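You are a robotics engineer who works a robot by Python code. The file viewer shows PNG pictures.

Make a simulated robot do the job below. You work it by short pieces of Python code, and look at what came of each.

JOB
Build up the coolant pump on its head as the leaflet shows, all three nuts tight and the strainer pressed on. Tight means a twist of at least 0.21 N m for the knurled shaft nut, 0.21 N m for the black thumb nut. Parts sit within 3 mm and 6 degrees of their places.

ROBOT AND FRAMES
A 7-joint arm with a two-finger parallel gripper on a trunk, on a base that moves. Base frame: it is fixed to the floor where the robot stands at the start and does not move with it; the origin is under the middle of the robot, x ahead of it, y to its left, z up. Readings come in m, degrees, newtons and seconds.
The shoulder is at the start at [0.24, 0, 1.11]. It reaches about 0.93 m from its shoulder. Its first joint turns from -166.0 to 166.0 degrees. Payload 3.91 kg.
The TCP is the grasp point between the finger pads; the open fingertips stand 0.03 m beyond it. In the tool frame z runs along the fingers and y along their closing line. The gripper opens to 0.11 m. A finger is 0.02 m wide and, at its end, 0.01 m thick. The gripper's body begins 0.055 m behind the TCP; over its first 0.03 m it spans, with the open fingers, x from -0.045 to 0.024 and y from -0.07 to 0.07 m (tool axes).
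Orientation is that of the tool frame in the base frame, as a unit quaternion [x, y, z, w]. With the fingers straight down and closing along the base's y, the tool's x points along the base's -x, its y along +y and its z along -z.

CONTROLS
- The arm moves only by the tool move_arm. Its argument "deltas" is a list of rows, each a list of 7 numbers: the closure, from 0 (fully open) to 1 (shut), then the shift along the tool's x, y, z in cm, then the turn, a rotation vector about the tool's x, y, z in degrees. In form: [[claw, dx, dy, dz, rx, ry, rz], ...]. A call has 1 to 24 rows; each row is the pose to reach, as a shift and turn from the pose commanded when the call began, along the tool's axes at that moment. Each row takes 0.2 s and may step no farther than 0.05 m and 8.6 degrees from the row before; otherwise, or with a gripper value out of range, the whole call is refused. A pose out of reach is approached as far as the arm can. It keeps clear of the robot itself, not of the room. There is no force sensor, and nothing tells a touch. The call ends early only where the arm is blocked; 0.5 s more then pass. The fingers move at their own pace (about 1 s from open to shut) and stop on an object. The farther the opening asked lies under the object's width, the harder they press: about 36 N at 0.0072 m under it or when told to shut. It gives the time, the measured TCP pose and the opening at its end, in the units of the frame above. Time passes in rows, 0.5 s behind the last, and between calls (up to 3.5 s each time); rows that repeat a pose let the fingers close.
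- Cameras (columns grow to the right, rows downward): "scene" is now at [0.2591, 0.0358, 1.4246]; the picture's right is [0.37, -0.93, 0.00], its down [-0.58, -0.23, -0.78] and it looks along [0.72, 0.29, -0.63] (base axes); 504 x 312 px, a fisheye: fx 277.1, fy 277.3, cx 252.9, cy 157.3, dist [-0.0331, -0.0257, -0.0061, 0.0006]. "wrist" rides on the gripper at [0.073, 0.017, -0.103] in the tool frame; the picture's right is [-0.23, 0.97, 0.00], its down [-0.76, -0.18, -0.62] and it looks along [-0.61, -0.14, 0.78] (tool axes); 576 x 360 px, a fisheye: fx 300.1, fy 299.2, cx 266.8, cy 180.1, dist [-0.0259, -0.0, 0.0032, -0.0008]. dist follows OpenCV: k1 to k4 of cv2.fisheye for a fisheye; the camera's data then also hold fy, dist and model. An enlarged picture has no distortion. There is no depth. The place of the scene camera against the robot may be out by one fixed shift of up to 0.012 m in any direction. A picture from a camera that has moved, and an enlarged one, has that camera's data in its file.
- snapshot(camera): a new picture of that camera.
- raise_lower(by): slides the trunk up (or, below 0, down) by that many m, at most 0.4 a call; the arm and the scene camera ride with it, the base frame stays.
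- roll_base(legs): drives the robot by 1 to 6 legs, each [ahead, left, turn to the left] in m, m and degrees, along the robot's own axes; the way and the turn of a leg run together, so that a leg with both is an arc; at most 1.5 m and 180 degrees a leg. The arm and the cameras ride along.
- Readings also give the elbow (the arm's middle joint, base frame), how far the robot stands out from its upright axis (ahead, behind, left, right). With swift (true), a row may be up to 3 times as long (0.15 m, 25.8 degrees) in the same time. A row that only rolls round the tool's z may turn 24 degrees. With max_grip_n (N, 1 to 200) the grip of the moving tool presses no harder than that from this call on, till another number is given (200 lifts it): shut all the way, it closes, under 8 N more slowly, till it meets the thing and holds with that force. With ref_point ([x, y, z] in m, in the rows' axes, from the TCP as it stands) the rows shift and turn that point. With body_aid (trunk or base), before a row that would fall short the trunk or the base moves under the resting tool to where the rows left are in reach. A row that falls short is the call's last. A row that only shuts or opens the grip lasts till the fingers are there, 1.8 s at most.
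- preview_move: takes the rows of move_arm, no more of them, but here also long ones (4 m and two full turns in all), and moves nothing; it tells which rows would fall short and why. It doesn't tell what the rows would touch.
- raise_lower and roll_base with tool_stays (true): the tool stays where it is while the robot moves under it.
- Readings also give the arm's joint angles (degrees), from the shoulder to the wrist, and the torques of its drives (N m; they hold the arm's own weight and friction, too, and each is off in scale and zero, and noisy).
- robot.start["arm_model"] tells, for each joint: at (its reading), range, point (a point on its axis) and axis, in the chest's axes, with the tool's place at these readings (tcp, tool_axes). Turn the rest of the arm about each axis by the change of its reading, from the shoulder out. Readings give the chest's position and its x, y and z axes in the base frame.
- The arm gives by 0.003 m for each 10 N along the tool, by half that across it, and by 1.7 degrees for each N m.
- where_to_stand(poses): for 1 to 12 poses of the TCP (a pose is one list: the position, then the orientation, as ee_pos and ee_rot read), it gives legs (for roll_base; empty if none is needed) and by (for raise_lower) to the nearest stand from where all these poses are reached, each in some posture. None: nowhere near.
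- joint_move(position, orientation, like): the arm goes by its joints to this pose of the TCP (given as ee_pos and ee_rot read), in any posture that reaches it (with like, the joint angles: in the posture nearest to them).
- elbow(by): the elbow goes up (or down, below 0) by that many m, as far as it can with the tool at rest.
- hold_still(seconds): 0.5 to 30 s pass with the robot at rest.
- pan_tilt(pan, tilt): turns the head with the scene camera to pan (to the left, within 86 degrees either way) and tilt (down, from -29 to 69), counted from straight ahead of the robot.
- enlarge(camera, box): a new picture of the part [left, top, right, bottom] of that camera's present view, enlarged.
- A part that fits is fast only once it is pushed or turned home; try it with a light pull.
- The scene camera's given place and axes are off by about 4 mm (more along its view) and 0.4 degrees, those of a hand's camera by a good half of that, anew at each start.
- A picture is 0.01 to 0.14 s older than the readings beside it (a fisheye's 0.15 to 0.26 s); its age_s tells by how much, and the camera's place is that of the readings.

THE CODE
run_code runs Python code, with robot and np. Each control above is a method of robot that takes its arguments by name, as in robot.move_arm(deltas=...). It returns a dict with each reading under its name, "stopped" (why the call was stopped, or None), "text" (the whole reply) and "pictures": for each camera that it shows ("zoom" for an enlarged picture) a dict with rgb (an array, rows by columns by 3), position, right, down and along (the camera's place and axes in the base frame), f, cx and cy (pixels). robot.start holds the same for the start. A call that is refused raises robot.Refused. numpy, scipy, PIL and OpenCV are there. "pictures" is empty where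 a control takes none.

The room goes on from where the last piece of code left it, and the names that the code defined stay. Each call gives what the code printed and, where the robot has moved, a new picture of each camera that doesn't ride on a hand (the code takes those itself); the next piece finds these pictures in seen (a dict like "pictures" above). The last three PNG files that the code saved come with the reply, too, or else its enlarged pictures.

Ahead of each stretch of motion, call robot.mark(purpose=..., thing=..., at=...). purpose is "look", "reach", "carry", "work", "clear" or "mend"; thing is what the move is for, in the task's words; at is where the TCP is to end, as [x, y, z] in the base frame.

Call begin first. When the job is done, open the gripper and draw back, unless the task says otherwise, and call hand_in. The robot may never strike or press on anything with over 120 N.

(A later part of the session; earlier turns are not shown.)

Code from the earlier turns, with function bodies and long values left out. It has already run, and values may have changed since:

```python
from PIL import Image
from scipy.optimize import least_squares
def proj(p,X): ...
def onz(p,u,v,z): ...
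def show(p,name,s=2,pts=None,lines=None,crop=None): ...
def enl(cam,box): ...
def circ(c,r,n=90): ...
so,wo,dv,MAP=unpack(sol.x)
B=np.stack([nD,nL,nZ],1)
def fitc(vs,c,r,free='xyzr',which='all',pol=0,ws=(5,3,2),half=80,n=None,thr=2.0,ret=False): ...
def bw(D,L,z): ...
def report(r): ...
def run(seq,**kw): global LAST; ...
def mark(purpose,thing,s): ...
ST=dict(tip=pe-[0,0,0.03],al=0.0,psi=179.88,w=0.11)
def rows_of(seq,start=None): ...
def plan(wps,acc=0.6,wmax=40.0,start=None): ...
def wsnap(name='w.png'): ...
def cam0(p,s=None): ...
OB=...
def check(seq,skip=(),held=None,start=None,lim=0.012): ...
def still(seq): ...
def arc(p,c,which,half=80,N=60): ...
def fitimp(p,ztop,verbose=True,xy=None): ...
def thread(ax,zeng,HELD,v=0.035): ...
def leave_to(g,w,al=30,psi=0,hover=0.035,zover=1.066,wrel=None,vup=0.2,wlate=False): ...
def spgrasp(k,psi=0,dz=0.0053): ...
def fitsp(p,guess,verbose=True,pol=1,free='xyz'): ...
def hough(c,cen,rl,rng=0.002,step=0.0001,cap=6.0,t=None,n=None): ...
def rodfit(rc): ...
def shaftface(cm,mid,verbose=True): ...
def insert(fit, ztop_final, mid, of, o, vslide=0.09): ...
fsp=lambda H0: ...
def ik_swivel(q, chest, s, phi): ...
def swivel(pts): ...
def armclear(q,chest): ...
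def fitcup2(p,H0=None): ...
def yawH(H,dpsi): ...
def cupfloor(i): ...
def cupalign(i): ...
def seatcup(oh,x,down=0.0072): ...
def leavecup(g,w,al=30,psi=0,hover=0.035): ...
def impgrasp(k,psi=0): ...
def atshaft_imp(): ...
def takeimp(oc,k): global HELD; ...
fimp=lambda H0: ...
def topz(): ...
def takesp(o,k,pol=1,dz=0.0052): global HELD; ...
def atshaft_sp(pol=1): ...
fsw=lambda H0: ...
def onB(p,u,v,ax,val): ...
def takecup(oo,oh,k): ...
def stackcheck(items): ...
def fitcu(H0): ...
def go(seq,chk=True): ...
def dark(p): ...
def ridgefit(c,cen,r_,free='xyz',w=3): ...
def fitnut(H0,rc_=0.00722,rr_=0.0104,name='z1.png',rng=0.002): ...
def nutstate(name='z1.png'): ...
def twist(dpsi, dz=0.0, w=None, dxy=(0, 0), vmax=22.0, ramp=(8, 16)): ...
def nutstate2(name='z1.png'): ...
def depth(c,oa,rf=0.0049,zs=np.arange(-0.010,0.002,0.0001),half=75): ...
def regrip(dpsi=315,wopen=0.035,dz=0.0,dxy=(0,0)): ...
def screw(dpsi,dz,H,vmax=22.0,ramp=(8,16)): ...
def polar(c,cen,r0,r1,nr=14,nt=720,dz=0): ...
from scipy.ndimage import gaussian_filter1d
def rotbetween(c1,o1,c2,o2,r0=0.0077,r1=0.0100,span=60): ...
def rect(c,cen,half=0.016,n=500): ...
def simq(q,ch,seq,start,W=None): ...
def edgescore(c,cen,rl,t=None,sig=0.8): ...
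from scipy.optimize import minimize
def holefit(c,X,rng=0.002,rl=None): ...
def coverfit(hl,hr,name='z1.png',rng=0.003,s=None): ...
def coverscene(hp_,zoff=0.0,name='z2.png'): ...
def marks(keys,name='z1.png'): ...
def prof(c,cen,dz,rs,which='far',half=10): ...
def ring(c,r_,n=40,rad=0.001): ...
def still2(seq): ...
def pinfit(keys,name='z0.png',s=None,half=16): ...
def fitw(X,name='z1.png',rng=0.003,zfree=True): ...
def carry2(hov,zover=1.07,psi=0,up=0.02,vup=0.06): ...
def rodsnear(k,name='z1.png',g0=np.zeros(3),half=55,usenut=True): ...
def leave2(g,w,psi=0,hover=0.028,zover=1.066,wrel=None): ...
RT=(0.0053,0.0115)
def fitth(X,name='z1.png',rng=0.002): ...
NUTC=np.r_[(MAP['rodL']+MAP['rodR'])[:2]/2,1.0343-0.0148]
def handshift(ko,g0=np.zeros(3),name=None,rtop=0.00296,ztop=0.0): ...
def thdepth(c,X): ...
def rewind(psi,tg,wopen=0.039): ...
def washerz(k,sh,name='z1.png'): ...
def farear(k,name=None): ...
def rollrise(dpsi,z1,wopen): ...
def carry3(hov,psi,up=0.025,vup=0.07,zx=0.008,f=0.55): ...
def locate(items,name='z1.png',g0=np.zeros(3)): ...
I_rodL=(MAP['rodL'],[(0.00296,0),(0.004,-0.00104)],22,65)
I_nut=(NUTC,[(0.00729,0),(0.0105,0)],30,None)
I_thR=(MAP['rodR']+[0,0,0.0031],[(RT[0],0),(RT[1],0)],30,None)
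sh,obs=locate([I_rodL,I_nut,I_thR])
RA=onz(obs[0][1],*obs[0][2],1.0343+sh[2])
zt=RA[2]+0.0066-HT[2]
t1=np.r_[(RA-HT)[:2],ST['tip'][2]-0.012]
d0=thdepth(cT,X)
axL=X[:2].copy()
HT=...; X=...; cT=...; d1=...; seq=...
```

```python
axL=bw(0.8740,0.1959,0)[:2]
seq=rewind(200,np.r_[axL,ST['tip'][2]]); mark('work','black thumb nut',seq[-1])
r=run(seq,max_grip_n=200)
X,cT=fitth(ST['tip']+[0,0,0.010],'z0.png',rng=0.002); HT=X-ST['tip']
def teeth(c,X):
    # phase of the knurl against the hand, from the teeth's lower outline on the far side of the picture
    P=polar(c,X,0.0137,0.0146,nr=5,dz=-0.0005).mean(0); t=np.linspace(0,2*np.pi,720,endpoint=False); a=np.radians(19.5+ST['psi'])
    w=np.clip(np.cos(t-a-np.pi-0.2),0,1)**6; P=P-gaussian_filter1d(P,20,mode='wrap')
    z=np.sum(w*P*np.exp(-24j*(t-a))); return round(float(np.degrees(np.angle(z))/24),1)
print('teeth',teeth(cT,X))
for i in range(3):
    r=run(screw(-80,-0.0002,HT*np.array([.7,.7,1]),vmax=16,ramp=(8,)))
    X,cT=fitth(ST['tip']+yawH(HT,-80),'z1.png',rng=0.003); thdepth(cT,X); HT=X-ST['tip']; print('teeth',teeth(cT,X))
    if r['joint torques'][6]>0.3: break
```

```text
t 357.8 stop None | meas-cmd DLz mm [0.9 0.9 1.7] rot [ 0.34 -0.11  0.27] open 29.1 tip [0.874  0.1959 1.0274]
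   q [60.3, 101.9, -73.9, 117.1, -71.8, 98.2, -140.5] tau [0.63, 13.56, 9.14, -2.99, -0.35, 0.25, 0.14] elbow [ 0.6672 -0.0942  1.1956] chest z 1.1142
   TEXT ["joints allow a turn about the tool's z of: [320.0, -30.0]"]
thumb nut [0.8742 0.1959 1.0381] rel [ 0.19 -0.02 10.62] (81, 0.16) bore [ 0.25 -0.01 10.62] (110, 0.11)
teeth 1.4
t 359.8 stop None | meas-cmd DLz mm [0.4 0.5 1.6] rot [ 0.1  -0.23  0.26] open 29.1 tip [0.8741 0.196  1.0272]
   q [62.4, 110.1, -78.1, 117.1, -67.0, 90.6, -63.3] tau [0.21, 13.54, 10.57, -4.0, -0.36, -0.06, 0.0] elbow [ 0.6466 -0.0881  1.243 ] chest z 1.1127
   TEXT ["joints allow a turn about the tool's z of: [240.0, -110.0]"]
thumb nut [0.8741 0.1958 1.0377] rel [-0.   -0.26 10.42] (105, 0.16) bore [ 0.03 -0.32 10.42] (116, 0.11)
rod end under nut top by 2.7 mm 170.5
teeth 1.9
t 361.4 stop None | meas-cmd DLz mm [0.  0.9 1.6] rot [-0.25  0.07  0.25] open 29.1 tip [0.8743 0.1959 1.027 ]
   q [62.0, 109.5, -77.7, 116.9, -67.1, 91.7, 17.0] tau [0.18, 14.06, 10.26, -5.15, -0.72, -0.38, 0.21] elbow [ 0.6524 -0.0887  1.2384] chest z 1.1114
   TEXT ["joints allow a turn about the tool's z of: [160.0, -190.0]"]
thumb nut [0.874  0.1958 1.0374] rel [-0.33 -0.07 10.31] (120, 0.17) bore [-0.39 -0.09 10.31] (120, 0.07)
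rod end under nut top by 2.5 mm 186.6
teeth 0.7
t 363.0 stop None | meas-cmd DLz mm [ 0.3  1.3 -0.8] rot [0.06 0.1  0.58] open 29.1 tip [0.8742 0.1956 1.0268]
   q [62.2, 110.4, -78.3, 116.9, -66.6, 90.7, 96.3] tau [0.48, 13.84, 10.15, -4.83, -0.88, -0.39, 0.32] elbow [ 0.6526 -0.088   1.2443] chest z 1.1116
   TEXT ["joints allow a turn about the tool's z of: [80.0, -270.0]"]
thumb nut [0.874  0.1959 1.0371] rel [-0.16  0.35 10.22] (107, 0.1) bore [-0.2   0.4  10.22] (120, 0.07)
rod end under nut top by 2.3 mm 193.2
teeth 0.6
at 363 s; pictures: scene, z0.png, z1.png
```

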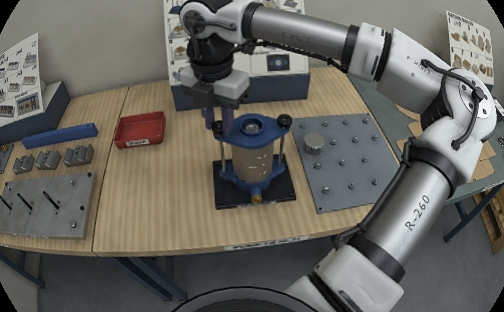

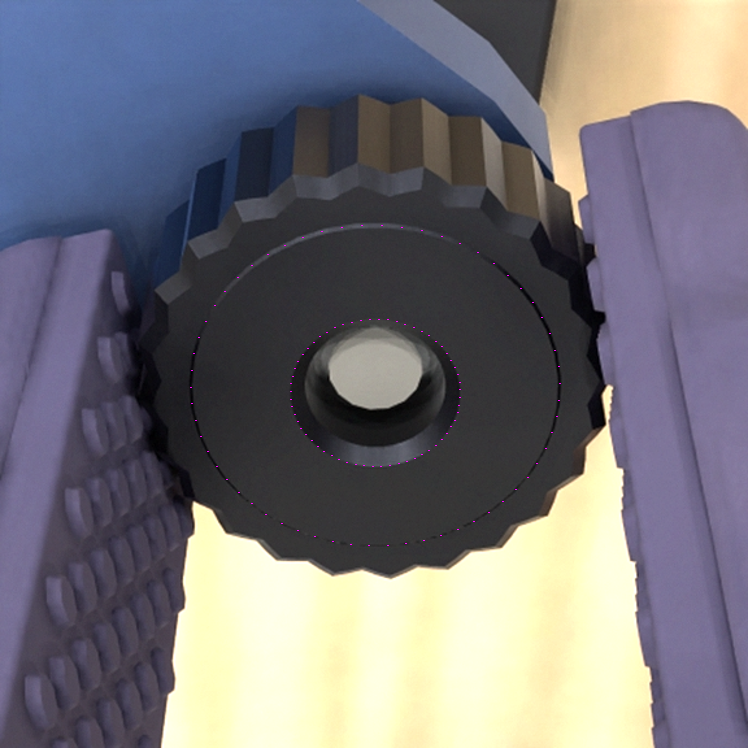

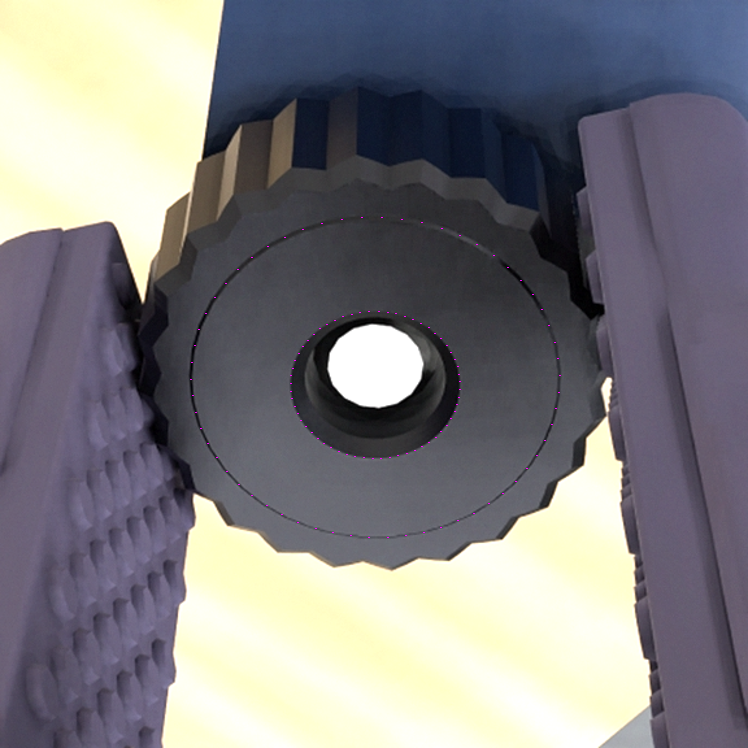

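```python
for i in range(2):
    r=run(screw(-30,0,HT*np.array([.7,.7,1]),vmax=8,ramp=(4,)))
    X,cT=fitth(ST['tip']+yawH(HT,-30),'z%d.png'%i,rng=0.003); thdepth(cT,X); HT=X-ST['tip']; print('teeth',teeth(cT,X))
    if r['joint torques'][6]>0.5: break
show(enl('scene',[205,95,305,175]),'z2.png',s=1.8)
```

```text
t 364.3 stop None | meas-cmd DLz mm [ 0.7  1.2 -0.8] rot [0.24 0.24 0.6 ] open 29.1 tip [0.874  0.1956 1.0268]
   q [62.3, 110.5, -78.7, 116.9, -66.4, 90.2, 126.1] tau [-0.19, 13.44, 10.53, -5.34, -0.74, -0.4, 0.4] elbow [ 0.6501 -0.0868  1.2444] chest z 1.1132
   TEXT ["joints allow a turn about the tool's z of: [50.0, -300.0]"]
thumb nut [0.8741 0.1959 1.0371] rel [ 0.03  0.36 10.26] (92, 0.11) bore [ 0.03  0.43 10.26] (95, 0.12)
rod end under nut top by 2.2 mm 148.3
teeth 0.6
t 365.6 stop None | meas-cmd DLz mm [0.6 0.1 0.1] rot [0.1  0.06 0.64] open 28.2 tip [0.8739 0.1956 1.0268]
   q [62.6, 111.7, -79.3, 117.0, -65.9, 89.3, 155.7] tau [-1.09, 14.05, 10.83, -5.74, -0.62, -0.88, 0.43] elbow [ 0.6477 -0.0842  1.2524] chest z 1.1136
   TEXT ["joints allow a turn about the tool's z of: [20.0, -330.0]"]
thumb nut [0.8743 0.1972 1.0368] rel [ 0.43  1.56 10.  ] (84, 0.15) bore [ 0.46  1.62 10.  ] (101, 0.12)
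rod end under nut top by 2.2 mm 140.6
teeth 0.0
at 366 s; pictures: scene, z0.png, z1.png, z2.png
```

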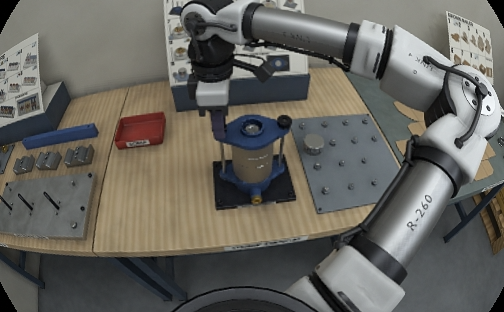

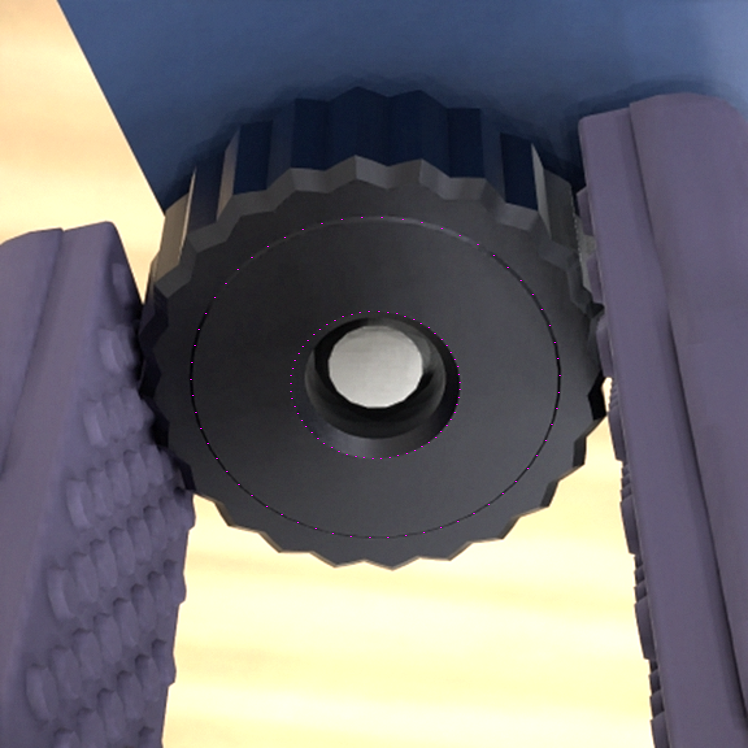

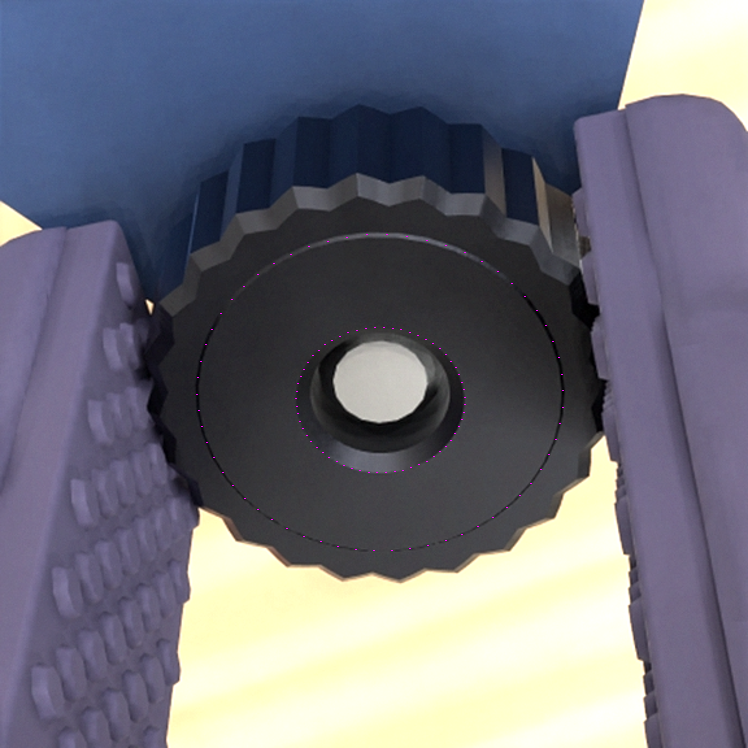

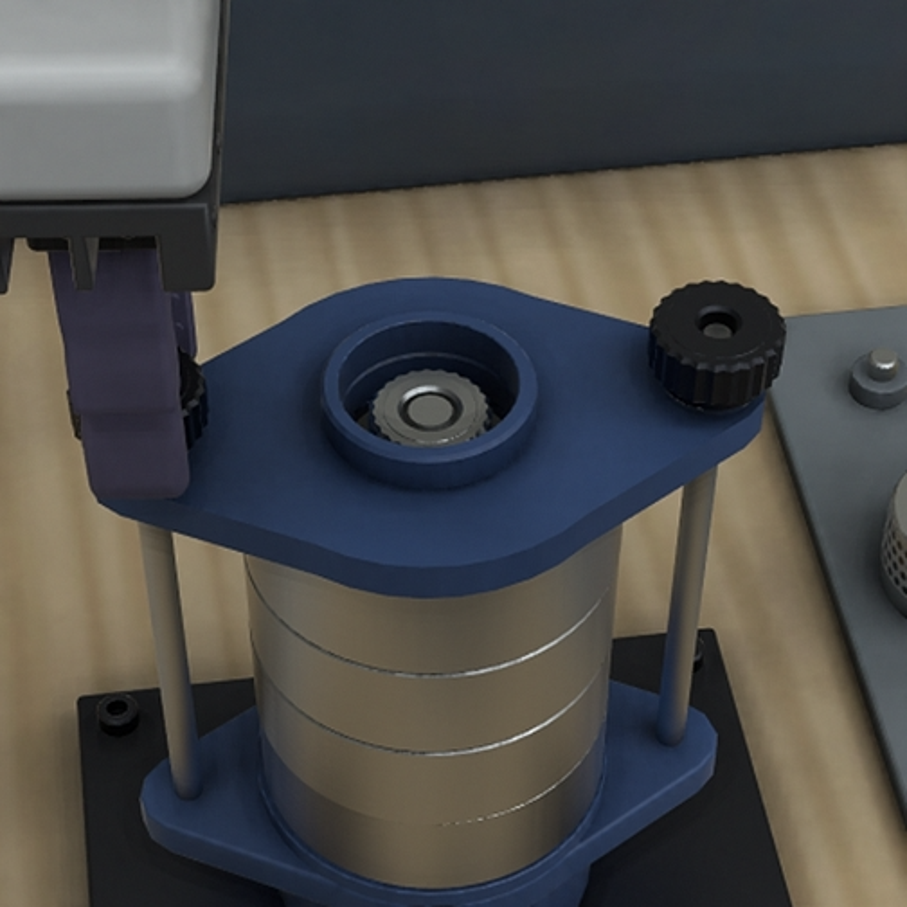

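```python
T=[]
for i in range(3):
    r=robot.hold_still(seconds=0.5); T.append(r['joint torques'][6]); report(r)
print(T)
X,cT=fitth(X,'z1.png',rng=0.002); print('teeth',teeth(cT,X))
```

```text
t 366.1 stop None | meas-cmd DLz mm [0.7 0.1 0.1] rot [-0.06  0.1  -0.01] open 28.2 tip [0.8739 0.1956 1.0268]
   q [62.6, 111.7, -79.4, 117.0, -65.8, 89.2, 156.0] tau [-0.94, 13.78, 10.89, -5.15, -0.58, -0.95, 0.28] elbow [ 0.6477 -0.0842  1.2524] chest z 1.1136
t 366.6 stop None | meas-cmd DLz mm [0.7 0.1 0.1] rot [-0.06  0.1  -0.09] open 28.2 tip [0.8739 0.1956 1.0268]
   q [62.6, 111.8, -79.4, 117.0, -65.8, 89.2, 156.1] tau [-0.78, 14.08, 10.9, -5.14, -0.59, -0.87, 0.23] elbow [ 0.6477 -0.0842  1.2524] chest z 1.1136
t 367.1 stop None | meas-cmd DLz mm [0.7 0.1 0.1] rot [-0.06  0.1  -0.09] open 28.2 tip [0.8739 0.1956 1.0268]
   q [62.6, 111.8, -79.4, 117.0, -65.8, 89.2, 156.2] tau [-0.78, 13.65, 10.54, -5.42, -0.63, -0.9, 0.26] elbow [ 0.6477 -0.0842  1.2524] chest z 1.1136
[0.28, 0.23, 0.26]
thumb nut [0.8743 0.1971 1.0368] rel [0.42 1.44 9.94] (84, 0.16) bore [0.43 1.49 9.94] (104, 0.11)
teeth -0.6
at 367 s; pictures: scene, z1.png
```

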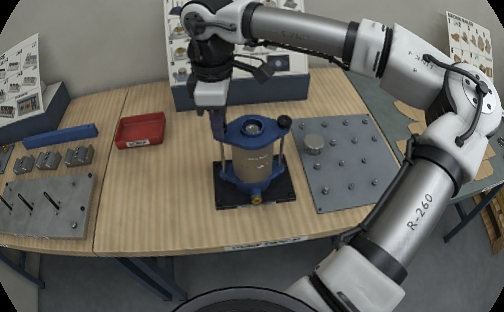

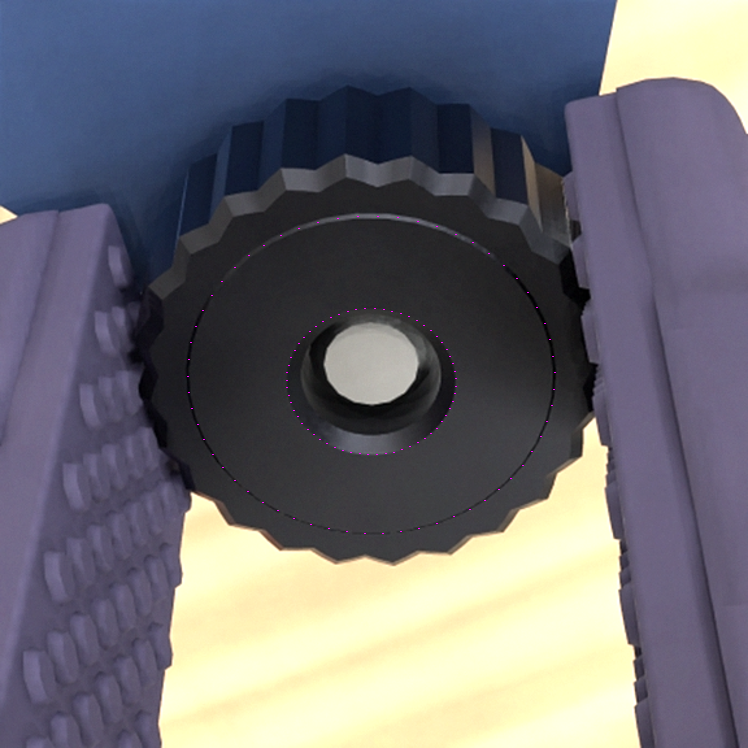

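```python
seq=rewind(62,np.r_[axL,ST['tip'][2]-0.0008]); mark('work','black thumb nut',seq[-1])
r=run(seq,max_grip_n=200)
X,cT=fitth(ST['tip']+[0,0,0.0108],'z0.png',rng=0.002); HT=X-ST['tip']; print('teeth',teeth(cT,X)); thdepth(cT,X)
r=run(screw(-37,0,HT*np.array([.7,.7,1]),vmax=8,ramp=()))
X,cT=fitth(ST['tip']+yawH(HT,-37),'z1.png',rng=0.003); thdepth(cT,X); HT=X-ST['tip']; print('teeth',teeth(cT,X))
```

```text
t 370.2 stop None | meas-cmd DLz mm [ 0.4 -0.2  0.1] rot [0.07 0.15 0.06] open 29.2 tip [0.874  0.1959 1.026 ]
   q [59.9, 101.2, -73.5, 116.9, -72.1, 99.3, -2.1] tau [0.65, 14.41, 9.69, -3.25, -0.81, -0.11, 0.16] elbow [ 0.6708 -0.0915  1.1905] chest z 1.1133
   TEXT ["joints allow a turn about the tool's z of: [180.0, -170.0]"]
thumb nut [0.8737 0.1957 1.0363] rel [-0.31 -0.21 10.3 ] (120, 0.15) bore [-0.35 -0.25 10.3 ] (120, 0.09)
teeth -4.8
rod end under nut top by 2.1 mm 193.1
t 371.6 stop None | meas-cmd DLz mm [1.5 0.1 1. ] rot [ 0.23 -0.1   0.63] open 28.3 tip [0.874  0.1957 1.026 ]
   q [61.1, 105.7, -76.1, 116.9, -69.5, 94.7, 32.9] tau [1.48, 13.92, 9.01, -4.03, -0.72, -0.29, 0.49] elbow [ 0.6572 -0.0913  1.22  ] chest z 1.1133
   TEXT ["joints allow a turn about the tool's z of: [140.0, -210.0]"]
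thumb nut [0.8729 0.1954 1.0364] rel [-1.18 -0.37 10.39] (120, 0.17) bore [-1.24 -0.38 10.39] (119, 0.09)
rod end under nut top by 2.1 mm 190.2
teeth -1.3
at 372 s; pictures: scene, z0.png, z1.png
```

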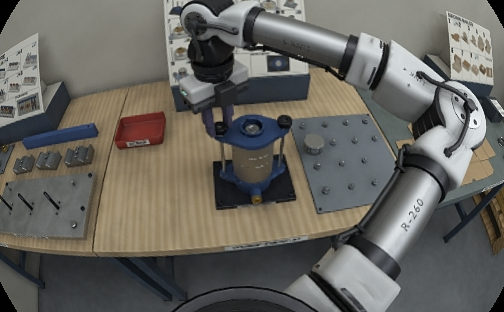

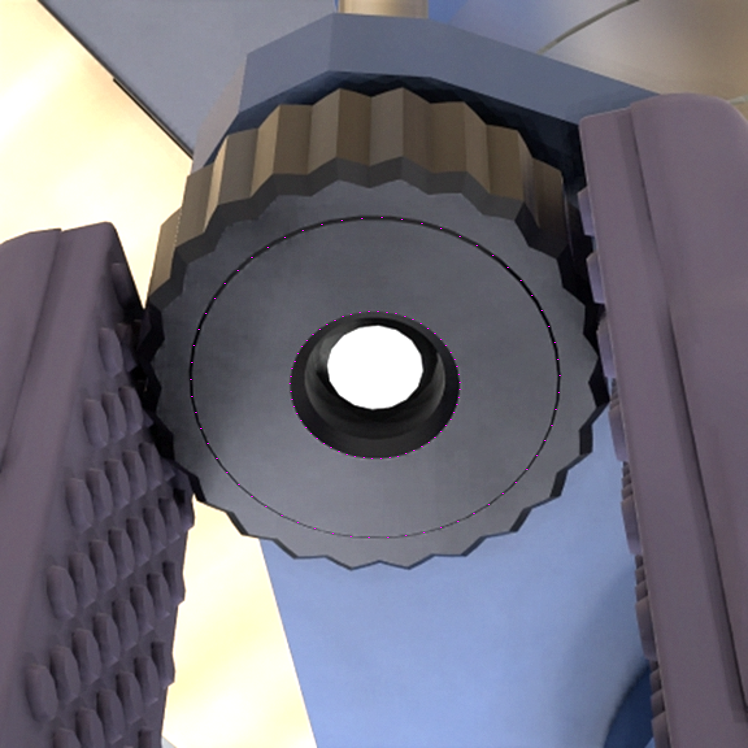

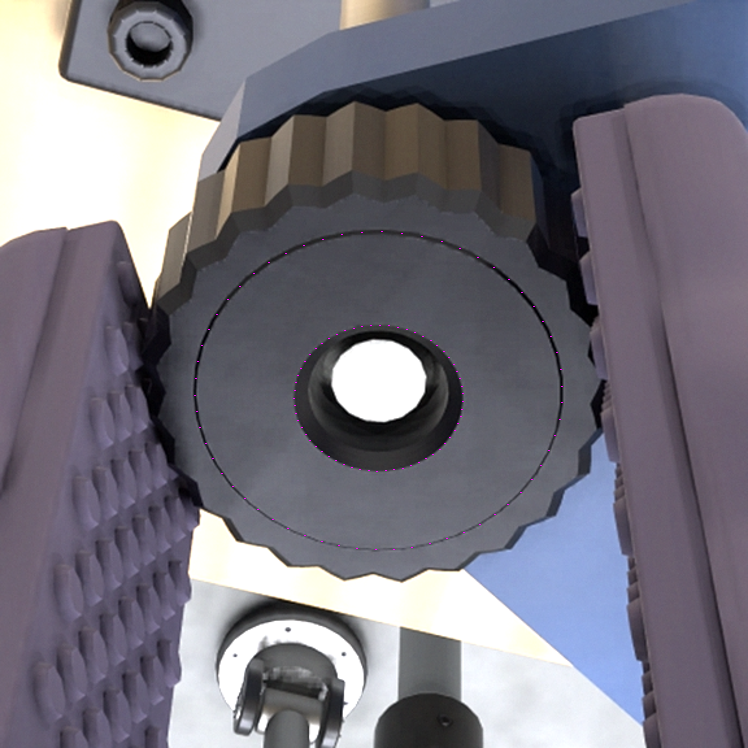

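```python
OB['nutL']=np.concatenate([ring([*MAP['rodL'][:2],1.0355],r_,30) for r_ in(0.006,0.014)])
rel_=[dict(ST,w=0.042)]; t0=ST['tip']; gR=np.r_[bw(0.8744,0.0668,0)[:2],1.0272]
wps=[dict(tip=np.r_[t0[:2],1.062],psi=55,r=0.014,v=0.13),dict(tip=np.r_[gR[:2],1.062],psi=180,r=0.014,v=0.16),dict(tip=gR+[0,0,0.014],psi=195,r=0.004,v=0.08),dict(tip=gR,v=0.05)]
seq=still(plan(wps,start=rel_[-1],wmax=100))
check(seq,start=rel_[0],lim=0.02)
print(len(seq),[(round(s['psi']),(B.T@s['tip']).round(3).tolist()) for s in seq])
print(robot.preview_move(deltas=rows_of(seq[:24]))['text'])
```

```text
clear(mm,row): {'rodL/tip': (16.9, 1), 'cover/tip': (9.1, 11), 'boss/tip': (8.8, 1), 'nutL/tip': (5.9, 1), 'nutR/tip': (4.8, 10), 'rodR/tip': (15.8, 11), 'nutR/finger': (18.1, 11)}
12 [(35, [0.874, 0.196, 1.038]), (54, [0.874, 0.193, 1.058]), (74, [0.874, 0.176, 1.062]), (94, [0.874, 0.156, 1.062]), (114, [0.874, 0.135, 1.062]), (134, [0.874, 0.115, 1.062]), (153, [0.874, 0.094, 1.062]), (173, [0.874, 0.074, 1.061]), (190, [0.874, 0.067, 1.048]), (195, [0.874, 0.067, 1.035]), (195, [0.874, 0.067, 1.027]), (195, [0.874, 0.067, 1.027])]
every row is in reach
at 372 s; pictures: scene
```

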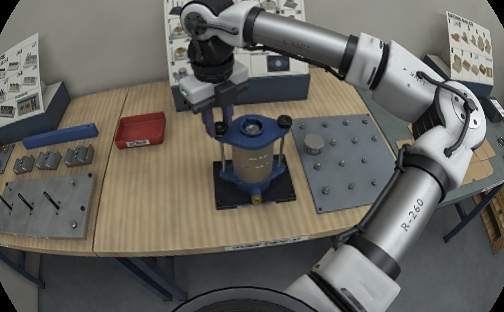

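```python
mark('clear','black thumb nut',dict(ST,tip=np.r_[ST['tip'][:2],1.062]))
r=run(rel_)
mark('reach','black thumb nut',seq[-1])
r=run(seq,swift=True)
X,cT=fitth(ST['tip']+[0,0,0.010],'z0.png',rng=0.003); e=X-ST['tip']; thdepth(cT,X)
assert np.hypot(*e[:2])<0.0025 and 0.006<e[2]<0.013
mark('work','black thumb nut',ST)
r=run([dict(ST,w=0.0)],max_grip_n=200)
X,cT=fitth(ST['tip']+[0,0,0.010],'z0.png',rng=0.002); HT=X-ST['tip']; print('teeth',teeth(cT,X))
r=run(screw(-245,-0.0007,HT*np.array([.7,.7,1]),vmax=22,ramp=(8,16)))
X,cT=fitth(ST['tip']+yawH(HT,-245),'z1.png',rng=0.003); thdepth(cT,X); HT=X-ST['tip']; print('teeth',teeth(cT,X))
```

```text
t 373.0 stop None | meas-cmd DLz mm [ 2.4 -0.1 -0. ] rot [ 0.23 -0.1  -0.09] open 42.3 tip [0.874  0.1957 1.026 ]
   q [61.2, 105.7, -76.2, 116.9, -69.6, 94.5, 33.4] tau [-0.05, 12.98, 9.26, -3.01, -0.26, -0.09, 0.18] elbow [ 0.6583 -0.0896  1.2181] chest z 1.1133
   TEXT ["joints allow a turn about the tool's z of: [140.0, -210.0]"]
t 375.7 stop None | meas-cmd DLz mm [0.7 0.2 0.5] rot [0.   0.11 0.19] open 42.3 tip [0.8744 0.0668 1.0272]
   q [75.5, 102.5, -74.6, 112.9, -72.2, 98.9, -154.7] tau [-0.53, 14.14, 9.77, -2.23, -0.04, 0.0, 0.19] elbow [ 0.5834 -0.1362  1.1942] chest z 1.1093
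   TEXT ["joints allow a turn about the tool's z of: [100.0, -20.0]"]
thumb nut [0.8741 0.0673 1.0373] rel [-0.31  0.46 10.15] (86, 0.22) bore [-0.26  0.46 10.15] (108, 0.11)
rod end under nut top by 3.1 mm 117.6
t 376.7 stop None | meas-cmd DLz mm [0.8 2.1 1.1] rot [0.12 0.11 0.19] open 28.7 tip [0.8744 0.0668 1.0272]
   q [75.4, 102.4, -74.6, 112.9, -72.2, 98.9, -154.6] tau [0.65, 13.94, 9.77, -2.93, -0.41, 0.1, 0.13] elbow [ 0.5835 -0.1348  1.1971] chest z 1.1093
   TEXT ["joints allow a turn about the tool's z of: [100.0, -20.0]"]
thumb nut [0.8742 0.0667 1.0374] rel [-0.16 -0.13 10.19] (81, 0.19) bore [-0.11 -0.12 10.19] (107, 0.1)
teeth 7.0
t 379.8 stop None | meas-cmd DLz mm [ 0.8 -0.6  0.4] rot [ 0.09 -0.07  0.23] open 28.4 tip [0.8742 0.0668 1.0265]
   q [77.5, 110.2, -80.0, 113.4, -67.6, 90.6, 87.6] tau [-0.03, 14.06, 8.84, -3.56, -0.16, -0.03, 0.34] elbow [ 0.5707 -0.1288  1.2425] chest z 1.1128
   TEXT ["joints allow a turn about the tool's z of: [40.0, -260.0]"]
thumb nut [0.8731 0.0682 1.0374] rel [-1.03  1.43 10.92] (105, 0.13) bore [-1.06  1.48 10.92] (120, 0.07)
rod end under nut top by 2.4 mm 190.7
teeth 4.7
at 380 s; pictures: scene, z0.png, z1.png
```

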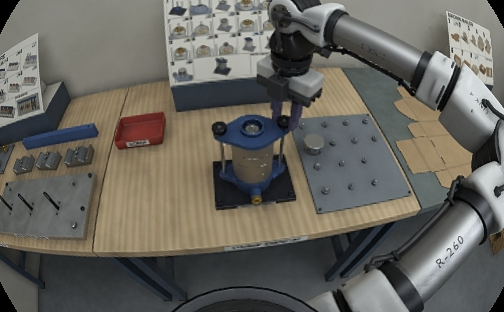

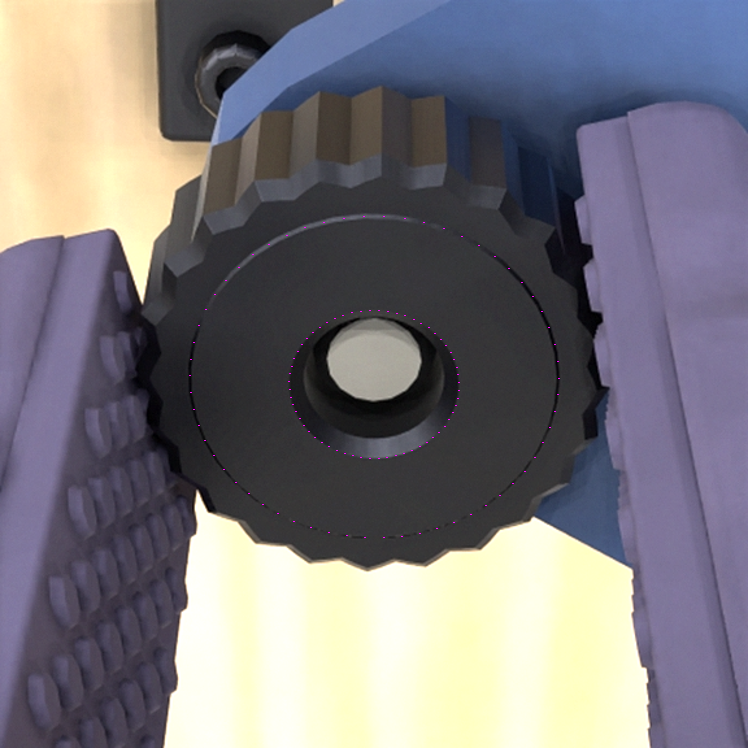

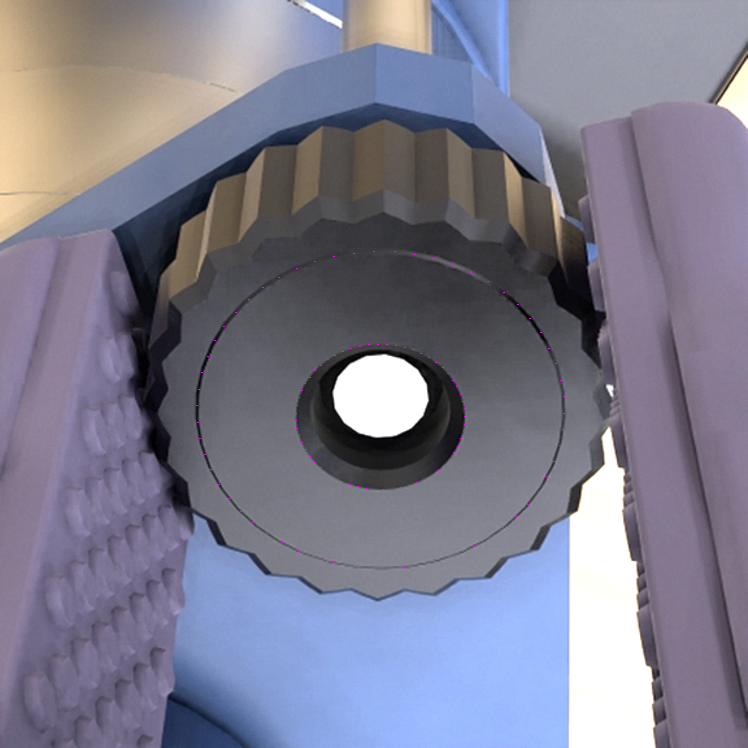

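```python
seq=rewind(60,np.r_[bw(0.8741,0.0669,0)[:2],ST['tip'][2]-0.0004]); mark('work','black thumb nut',seq[-1])
r=run(seq,max_grip_n=200)
X,cT=fitth(ST['tip']+[0,0,0.0108],'z0.png',rng=0.002); HT=X-ST['tip']; print('teeth',teeth(cT,X)); thdepth(cT,X)
r=run(screw(-45,0,HT*np.array([.7,.7,1]),vmax=8,ramp=()))
X,cT=fitth(ST['tip']+yawH(HT,-45),'z1.png',rng=0.003); thdepth(cT,X); HT=X-ST['tip']; print('teeth',teeth(cT,X))
```

```text
t 382.3 stop None | meas-cmd DLz mm [-0.6 -0.5 -1. ] rot [0.14 0.29 0.11] open 28.6 tip [0.8741 0.0669 1.0261]
   q [75.6, 101.7, -75.0, 113.3, -72.8, 98.9, -19.6] tau [0.77, 14.77, 9.99, -3.07, -0.83, -0.38, 0.18] elbow [ 0.5818 -0.1369  1.1943] chest z 1.1126
   TEXT ["joints allow a turn about the tool's z of: [100.0, -150.0]"]
thumb nut [0.8736 0.0675 1.0376] rel [-0.47  0.61 11.5 ] (120, 0.17) bore [-0.52  0.57 11.5 ] (120, 0.11)
teeth -5.2
rod end under nut top by 2.5 mm 191.8
t 383.9 stop None | meas-cmd DLz mm [ 0.1  1.1 -0.7] rot [ 0.34 -0.01  0.52] open 29.2 tip [0.8737 0.0668 1.0261]
   q [76.9, 106.8, -78.0, 113.5, -69.6, 93.6, 23.4] tau [1.77, 14.53, 9.54, -4.11, -0.65, -0.07, 0.31] elbow [ 0.572  -0.131   1.2263] chest z 1.1125
   TEXT ["joints allow a turn about the tool's z of: [60.0, -200.0]"]
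thumb nut [0.8728 0.0667 1.0378] rel [-0.87 -0.06 11.68] (120, 0.15) bore [-0.92 -0.05 11.68] (120, 0.08)
rod end under nut top by 2.5 mm 193.5
teeth -1.4
at 384 s; pictures: scene, z0.png, z1.png
```

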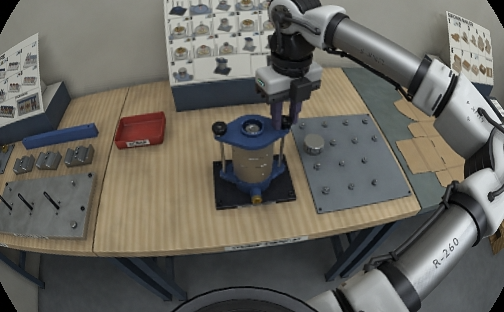

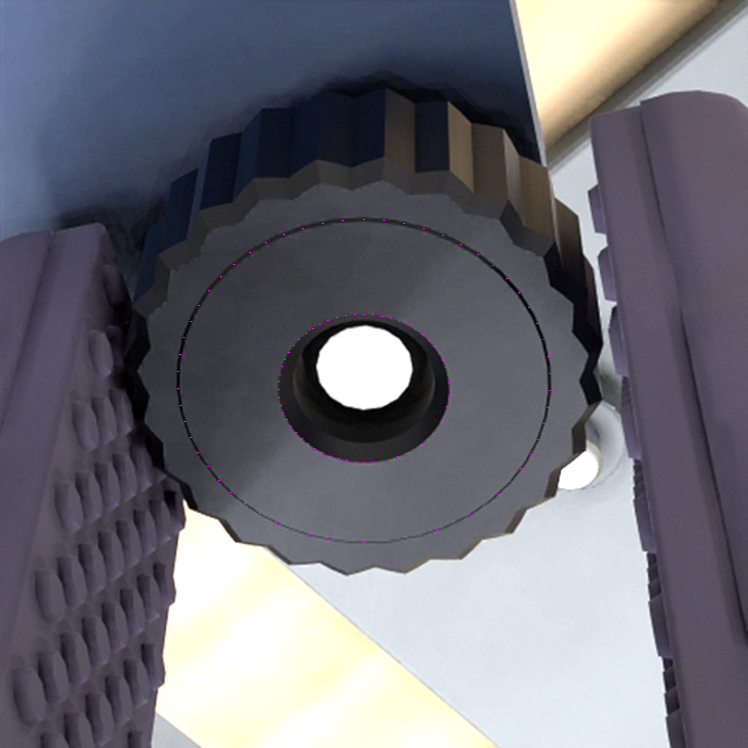

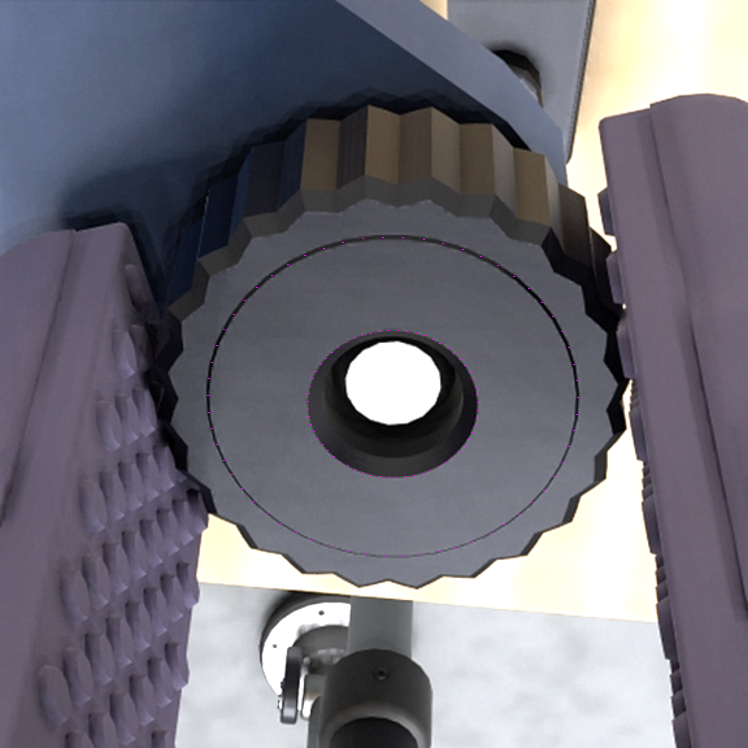

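```python
r=run(screw(-16,0,HT*np.array([1,1,1]),vmax=8,ramp=()))
X,cT=fitth(ST['tip']+yawH(HT,-16),'z1.png',rng=0.003); thdepth(cT,X); HT=X-ST['tip']; print('teeth',teeth(cT,X))
show(enl('scene',[205,95,305,175]),'z2.png',s=1.8)
```

```text
t 384.6 stop None | meas-cmd DLz mm [-0.4  1.5 -0.7] rot [0.17 0.32 1.2 ] open 28.6 tip [0.8737 0.0666 1.0261]
   q [77.3, 108.9, -79.3, 113.4, -68.2, 91.9, 38.0] tau [1.44, 14.28, 9.11, -5.58, -1.01, -0.19, 0.68] elbow [ 0.5708 -0.1301  1.2335] chest z 1.1125
   TEXT ["joints allow a turn about the tool's z of: [40.0, -210.0]"]
thumb nut [0.8736 0.0668 1.0375] rel [-0.1   0.25 11.37] (120, 0.12) bore [-0.15  0.27 11.37] (120, 0.06)
rod end under nut top by 2.5 mm 192.7
teeth -2.4
at 385 s; pictures: scene, z1.png, z2.png
```

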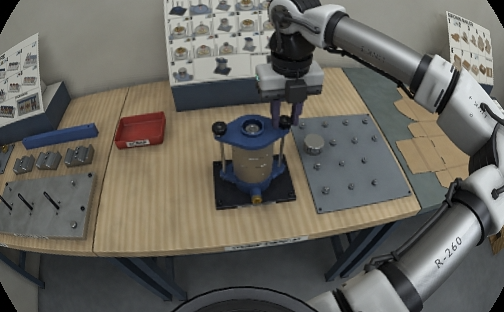

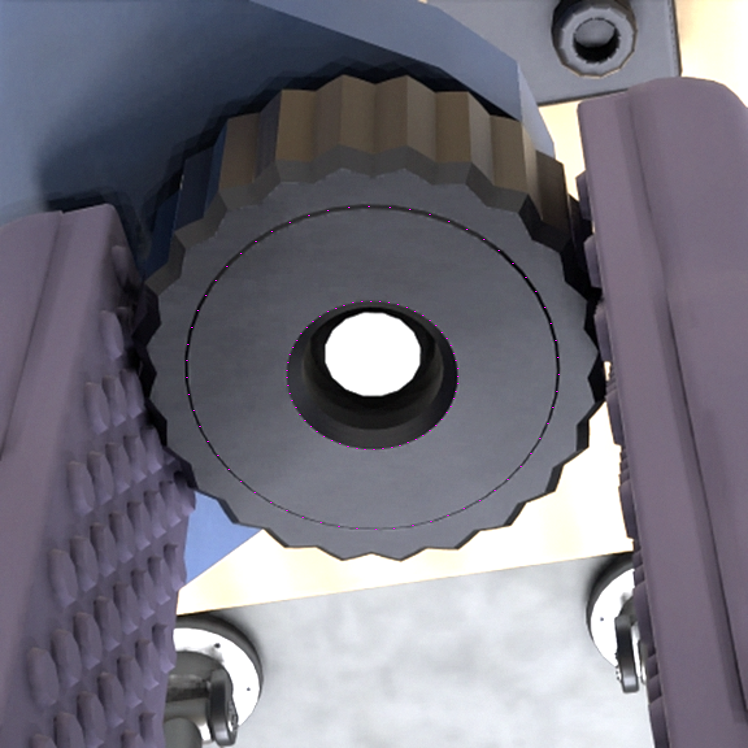

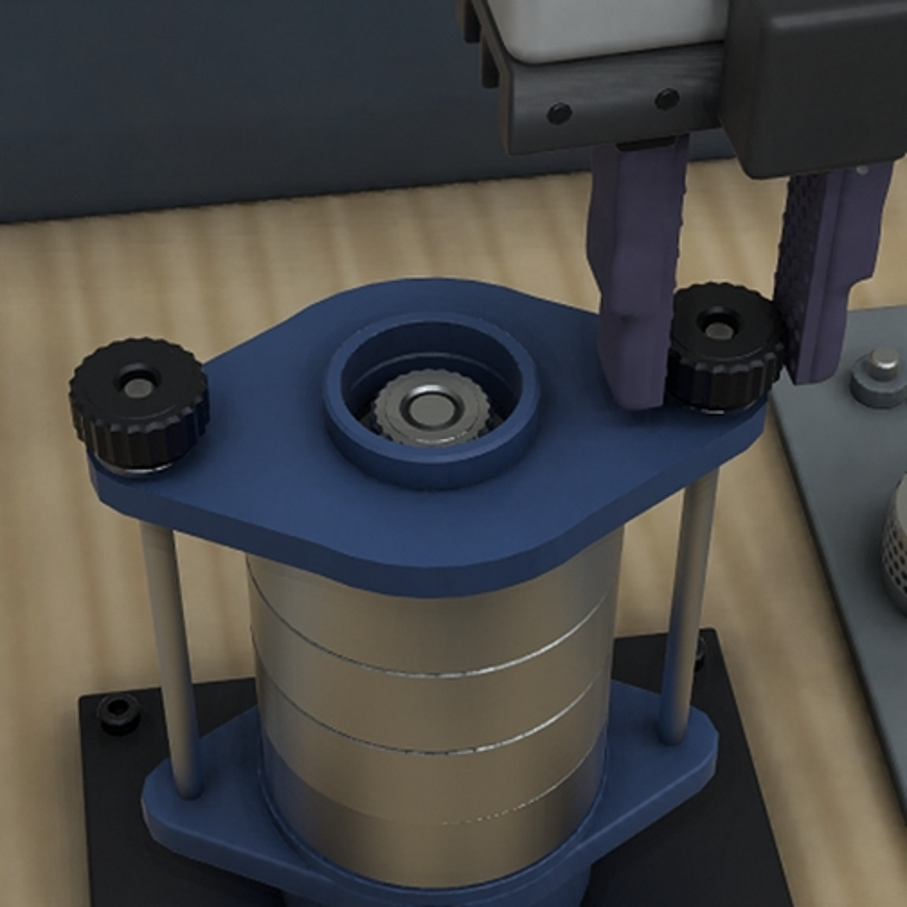

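```python
gS=np.r_[MAP['strainer'][:2],0.8600]
rel_=[dict(ST,w=0.040)]; t0=ST['tip']; d=gS-t0; n=np.linalg.norm(d[:2])
wps=[dict(tip=np.r_[t0[:2],1.064],r=0.02,v=0.15),dict(tip=np.r_[(gS-0.012*d/n)[:2],1.06],psi=0,w=0.072,r=0.06),dict(tip=gS+[0,0,0.07],r=0.02),dict(tip=gS+[0,0,0.04],v=0.06)]
seq=still2(plan(wps,start=rel_[-1]))
for s in seq[:3]: s['w']=0.040
check(seq+[dict(seq[-1],tip=gS)],start=rel_[-1],lim=0.03)
print([(round(s['w']*1e3),(B.T@s['tip']).round(3).tolist()) for s in seq])
txt=robot.preview_move(deltas=rows_of(rel_+seq))['text']; print(txt)
```

```text
clear(mm,row): {'rodR/tip': (14.7, 1), 'rodR/finger': (26.3, 1), 'stack/tip': (21.9, 1), 'cover/tip': (10.8, 1), 'boss/tip': (11.7, 1), 'boss/finger': (28.7, 1), 'nutR/tip': (3.7, 1), 'nutR/finger': (19.4, 1), 'strainer/tip': (9.0, 13), 'pegD/tip': (11.1, 13), 'strainer/finger': (15.2, 13), 'pegD/finger': (27.3, 13)}
[(40, [0.874, 0.067, 1.037]), (40, [0.88, 0.058, 1.062]), (40, [0.904, 0.025, 1.062]), (72, [0.927, -0.007, 1.058]), (72, [0.946, -0.032, 1.033]), (72, [0.952, -0.041, 0.994]), (72, [0.954, -0.044, 0.954]), (72, [0.955, -0.045, 0.923]), (72, [0.955, -0.045, 0.908]), (72, [0.955, -0.045, 0.9]), (72, [0.955, -0.045, 0.9]), (72, [0.955, -0.045, 0.9])]
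every row is in reach
at 385 s; pictures: scene
```

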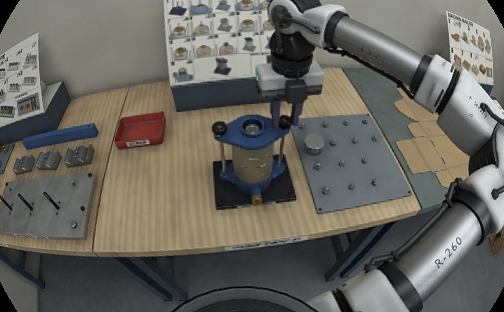

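```python
wps=[dict(tip=np.r_[t0[:2],1.066],r=0.014,v=0.11),dict(tip=np.r_[(gS-0.012*d/n)[:2],1.06],psi=0,w=0.072,r=0.06),dict(tip=gS+[0,0,0.07],r=0.02),dict(tip=gS+[0,0,0.04],v=0.06)]
seq=still2(plan(wps,start=rel_[-1]))
for s in seq[:3]: s['w']=0.040
print([(round(s['w']*1e3),(B.T@s['tip']).round(3).tolist()) for s in seq[:5]])
mark('clear','black thumb nut',dict(ST,tip=np.r_[ST['tip'][:2],1.064]))
r=run(rel_)
mark('reach','strainer',dict(seq[-1],tip=gS))
r=run(seq)
cw=cam0(wsnap(None)); u,v=proj(cw,MAP['strainer']); cz=cam0(enl('wrist',[u-75,v-85,u+75,v+65]))
oo=fitc([cz],MAP['strainer'],0.0262,free='xyr',pol=0,ws=(14,6,3,2)); print(B.T@oo[0],oo[1:])
show(cz,'z1.png',s=1.6,lines=[proj(cz,circ(oo[0],oo[1]))])
sh=pinfit([('cu',0.0035),('w1',0.002),('pegD',0.0035)])
show(enl('scene',[205,95,305,175]),'z2.png',s=1.8)
```

```text
[(40, [0.874, 0.067, 1.038]), (40, [0.875, 0.065, 1.06]), (40, [0.896, 0.036, 1.064]), (72, [0.921, 0.001, 1.061]), (72, [0.943, -0.028, 1.041])]
t 385.3 stop None | meas-cmd DLz mm [ 0.4 -0.9 -0.1] rot [0.27 0.18 0.14] open 40.5 tip [0.8737 0.0666 1.0261]
   q [77.3, 109.0, -79.4, 113.2, -68.2, 91.8, 38.7] tau [0.17, 14.13, 9.49, -3.19, -0.07, -0.13, 0.18] elbow [ 0.5701 -0.1283  1.2362] chest z 1.1125
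   TEXT ["joints allow a turn about the tool's z of: [40.0, -210.0]"]
t 387.8 stop None | meas-cmd DLz mm [0.7 2.5 1. ] rot [-0.26 -0.19  0.08] open 72.5 tip [ 0.9553 -0.0454  0.9   ]
   q [72.2, 97.6, -94.0, 93.2, -82.8, 85.5, 20.2] tau [-0.01, 17.92, 10.8, -1.33, -0.1, -0.04, 0.17] elbow [ 0.6074 -0.135   1.1618] chest z 1.1125
   TEXT ["joints allow a turn about the tool's z of: [150.0, -190.0]"]
[ 0.9543 -0.045   0.8752] (np.float64(0.026535878332668923), (111, 0.23))
cu [-1.41  0.49  0.  ] 3.4 (91, 0.28) (8.71, 8.68)
w1 [-0.36  3.07  0.  ] 2.57 (20, 0.25) (1.23, 1.18)
pegD [-0.96  0.16  0.  ] 3.62 (73, 0.28) (7.81, 6.05)
map->commanded shift [-1.16  0.96 -0.48] res px [ -5.1  -3.9  20.8  -0.3 -12.4   3.2]
at 388 s; pictures: scene, z1.png, z0.png, z2.png
```

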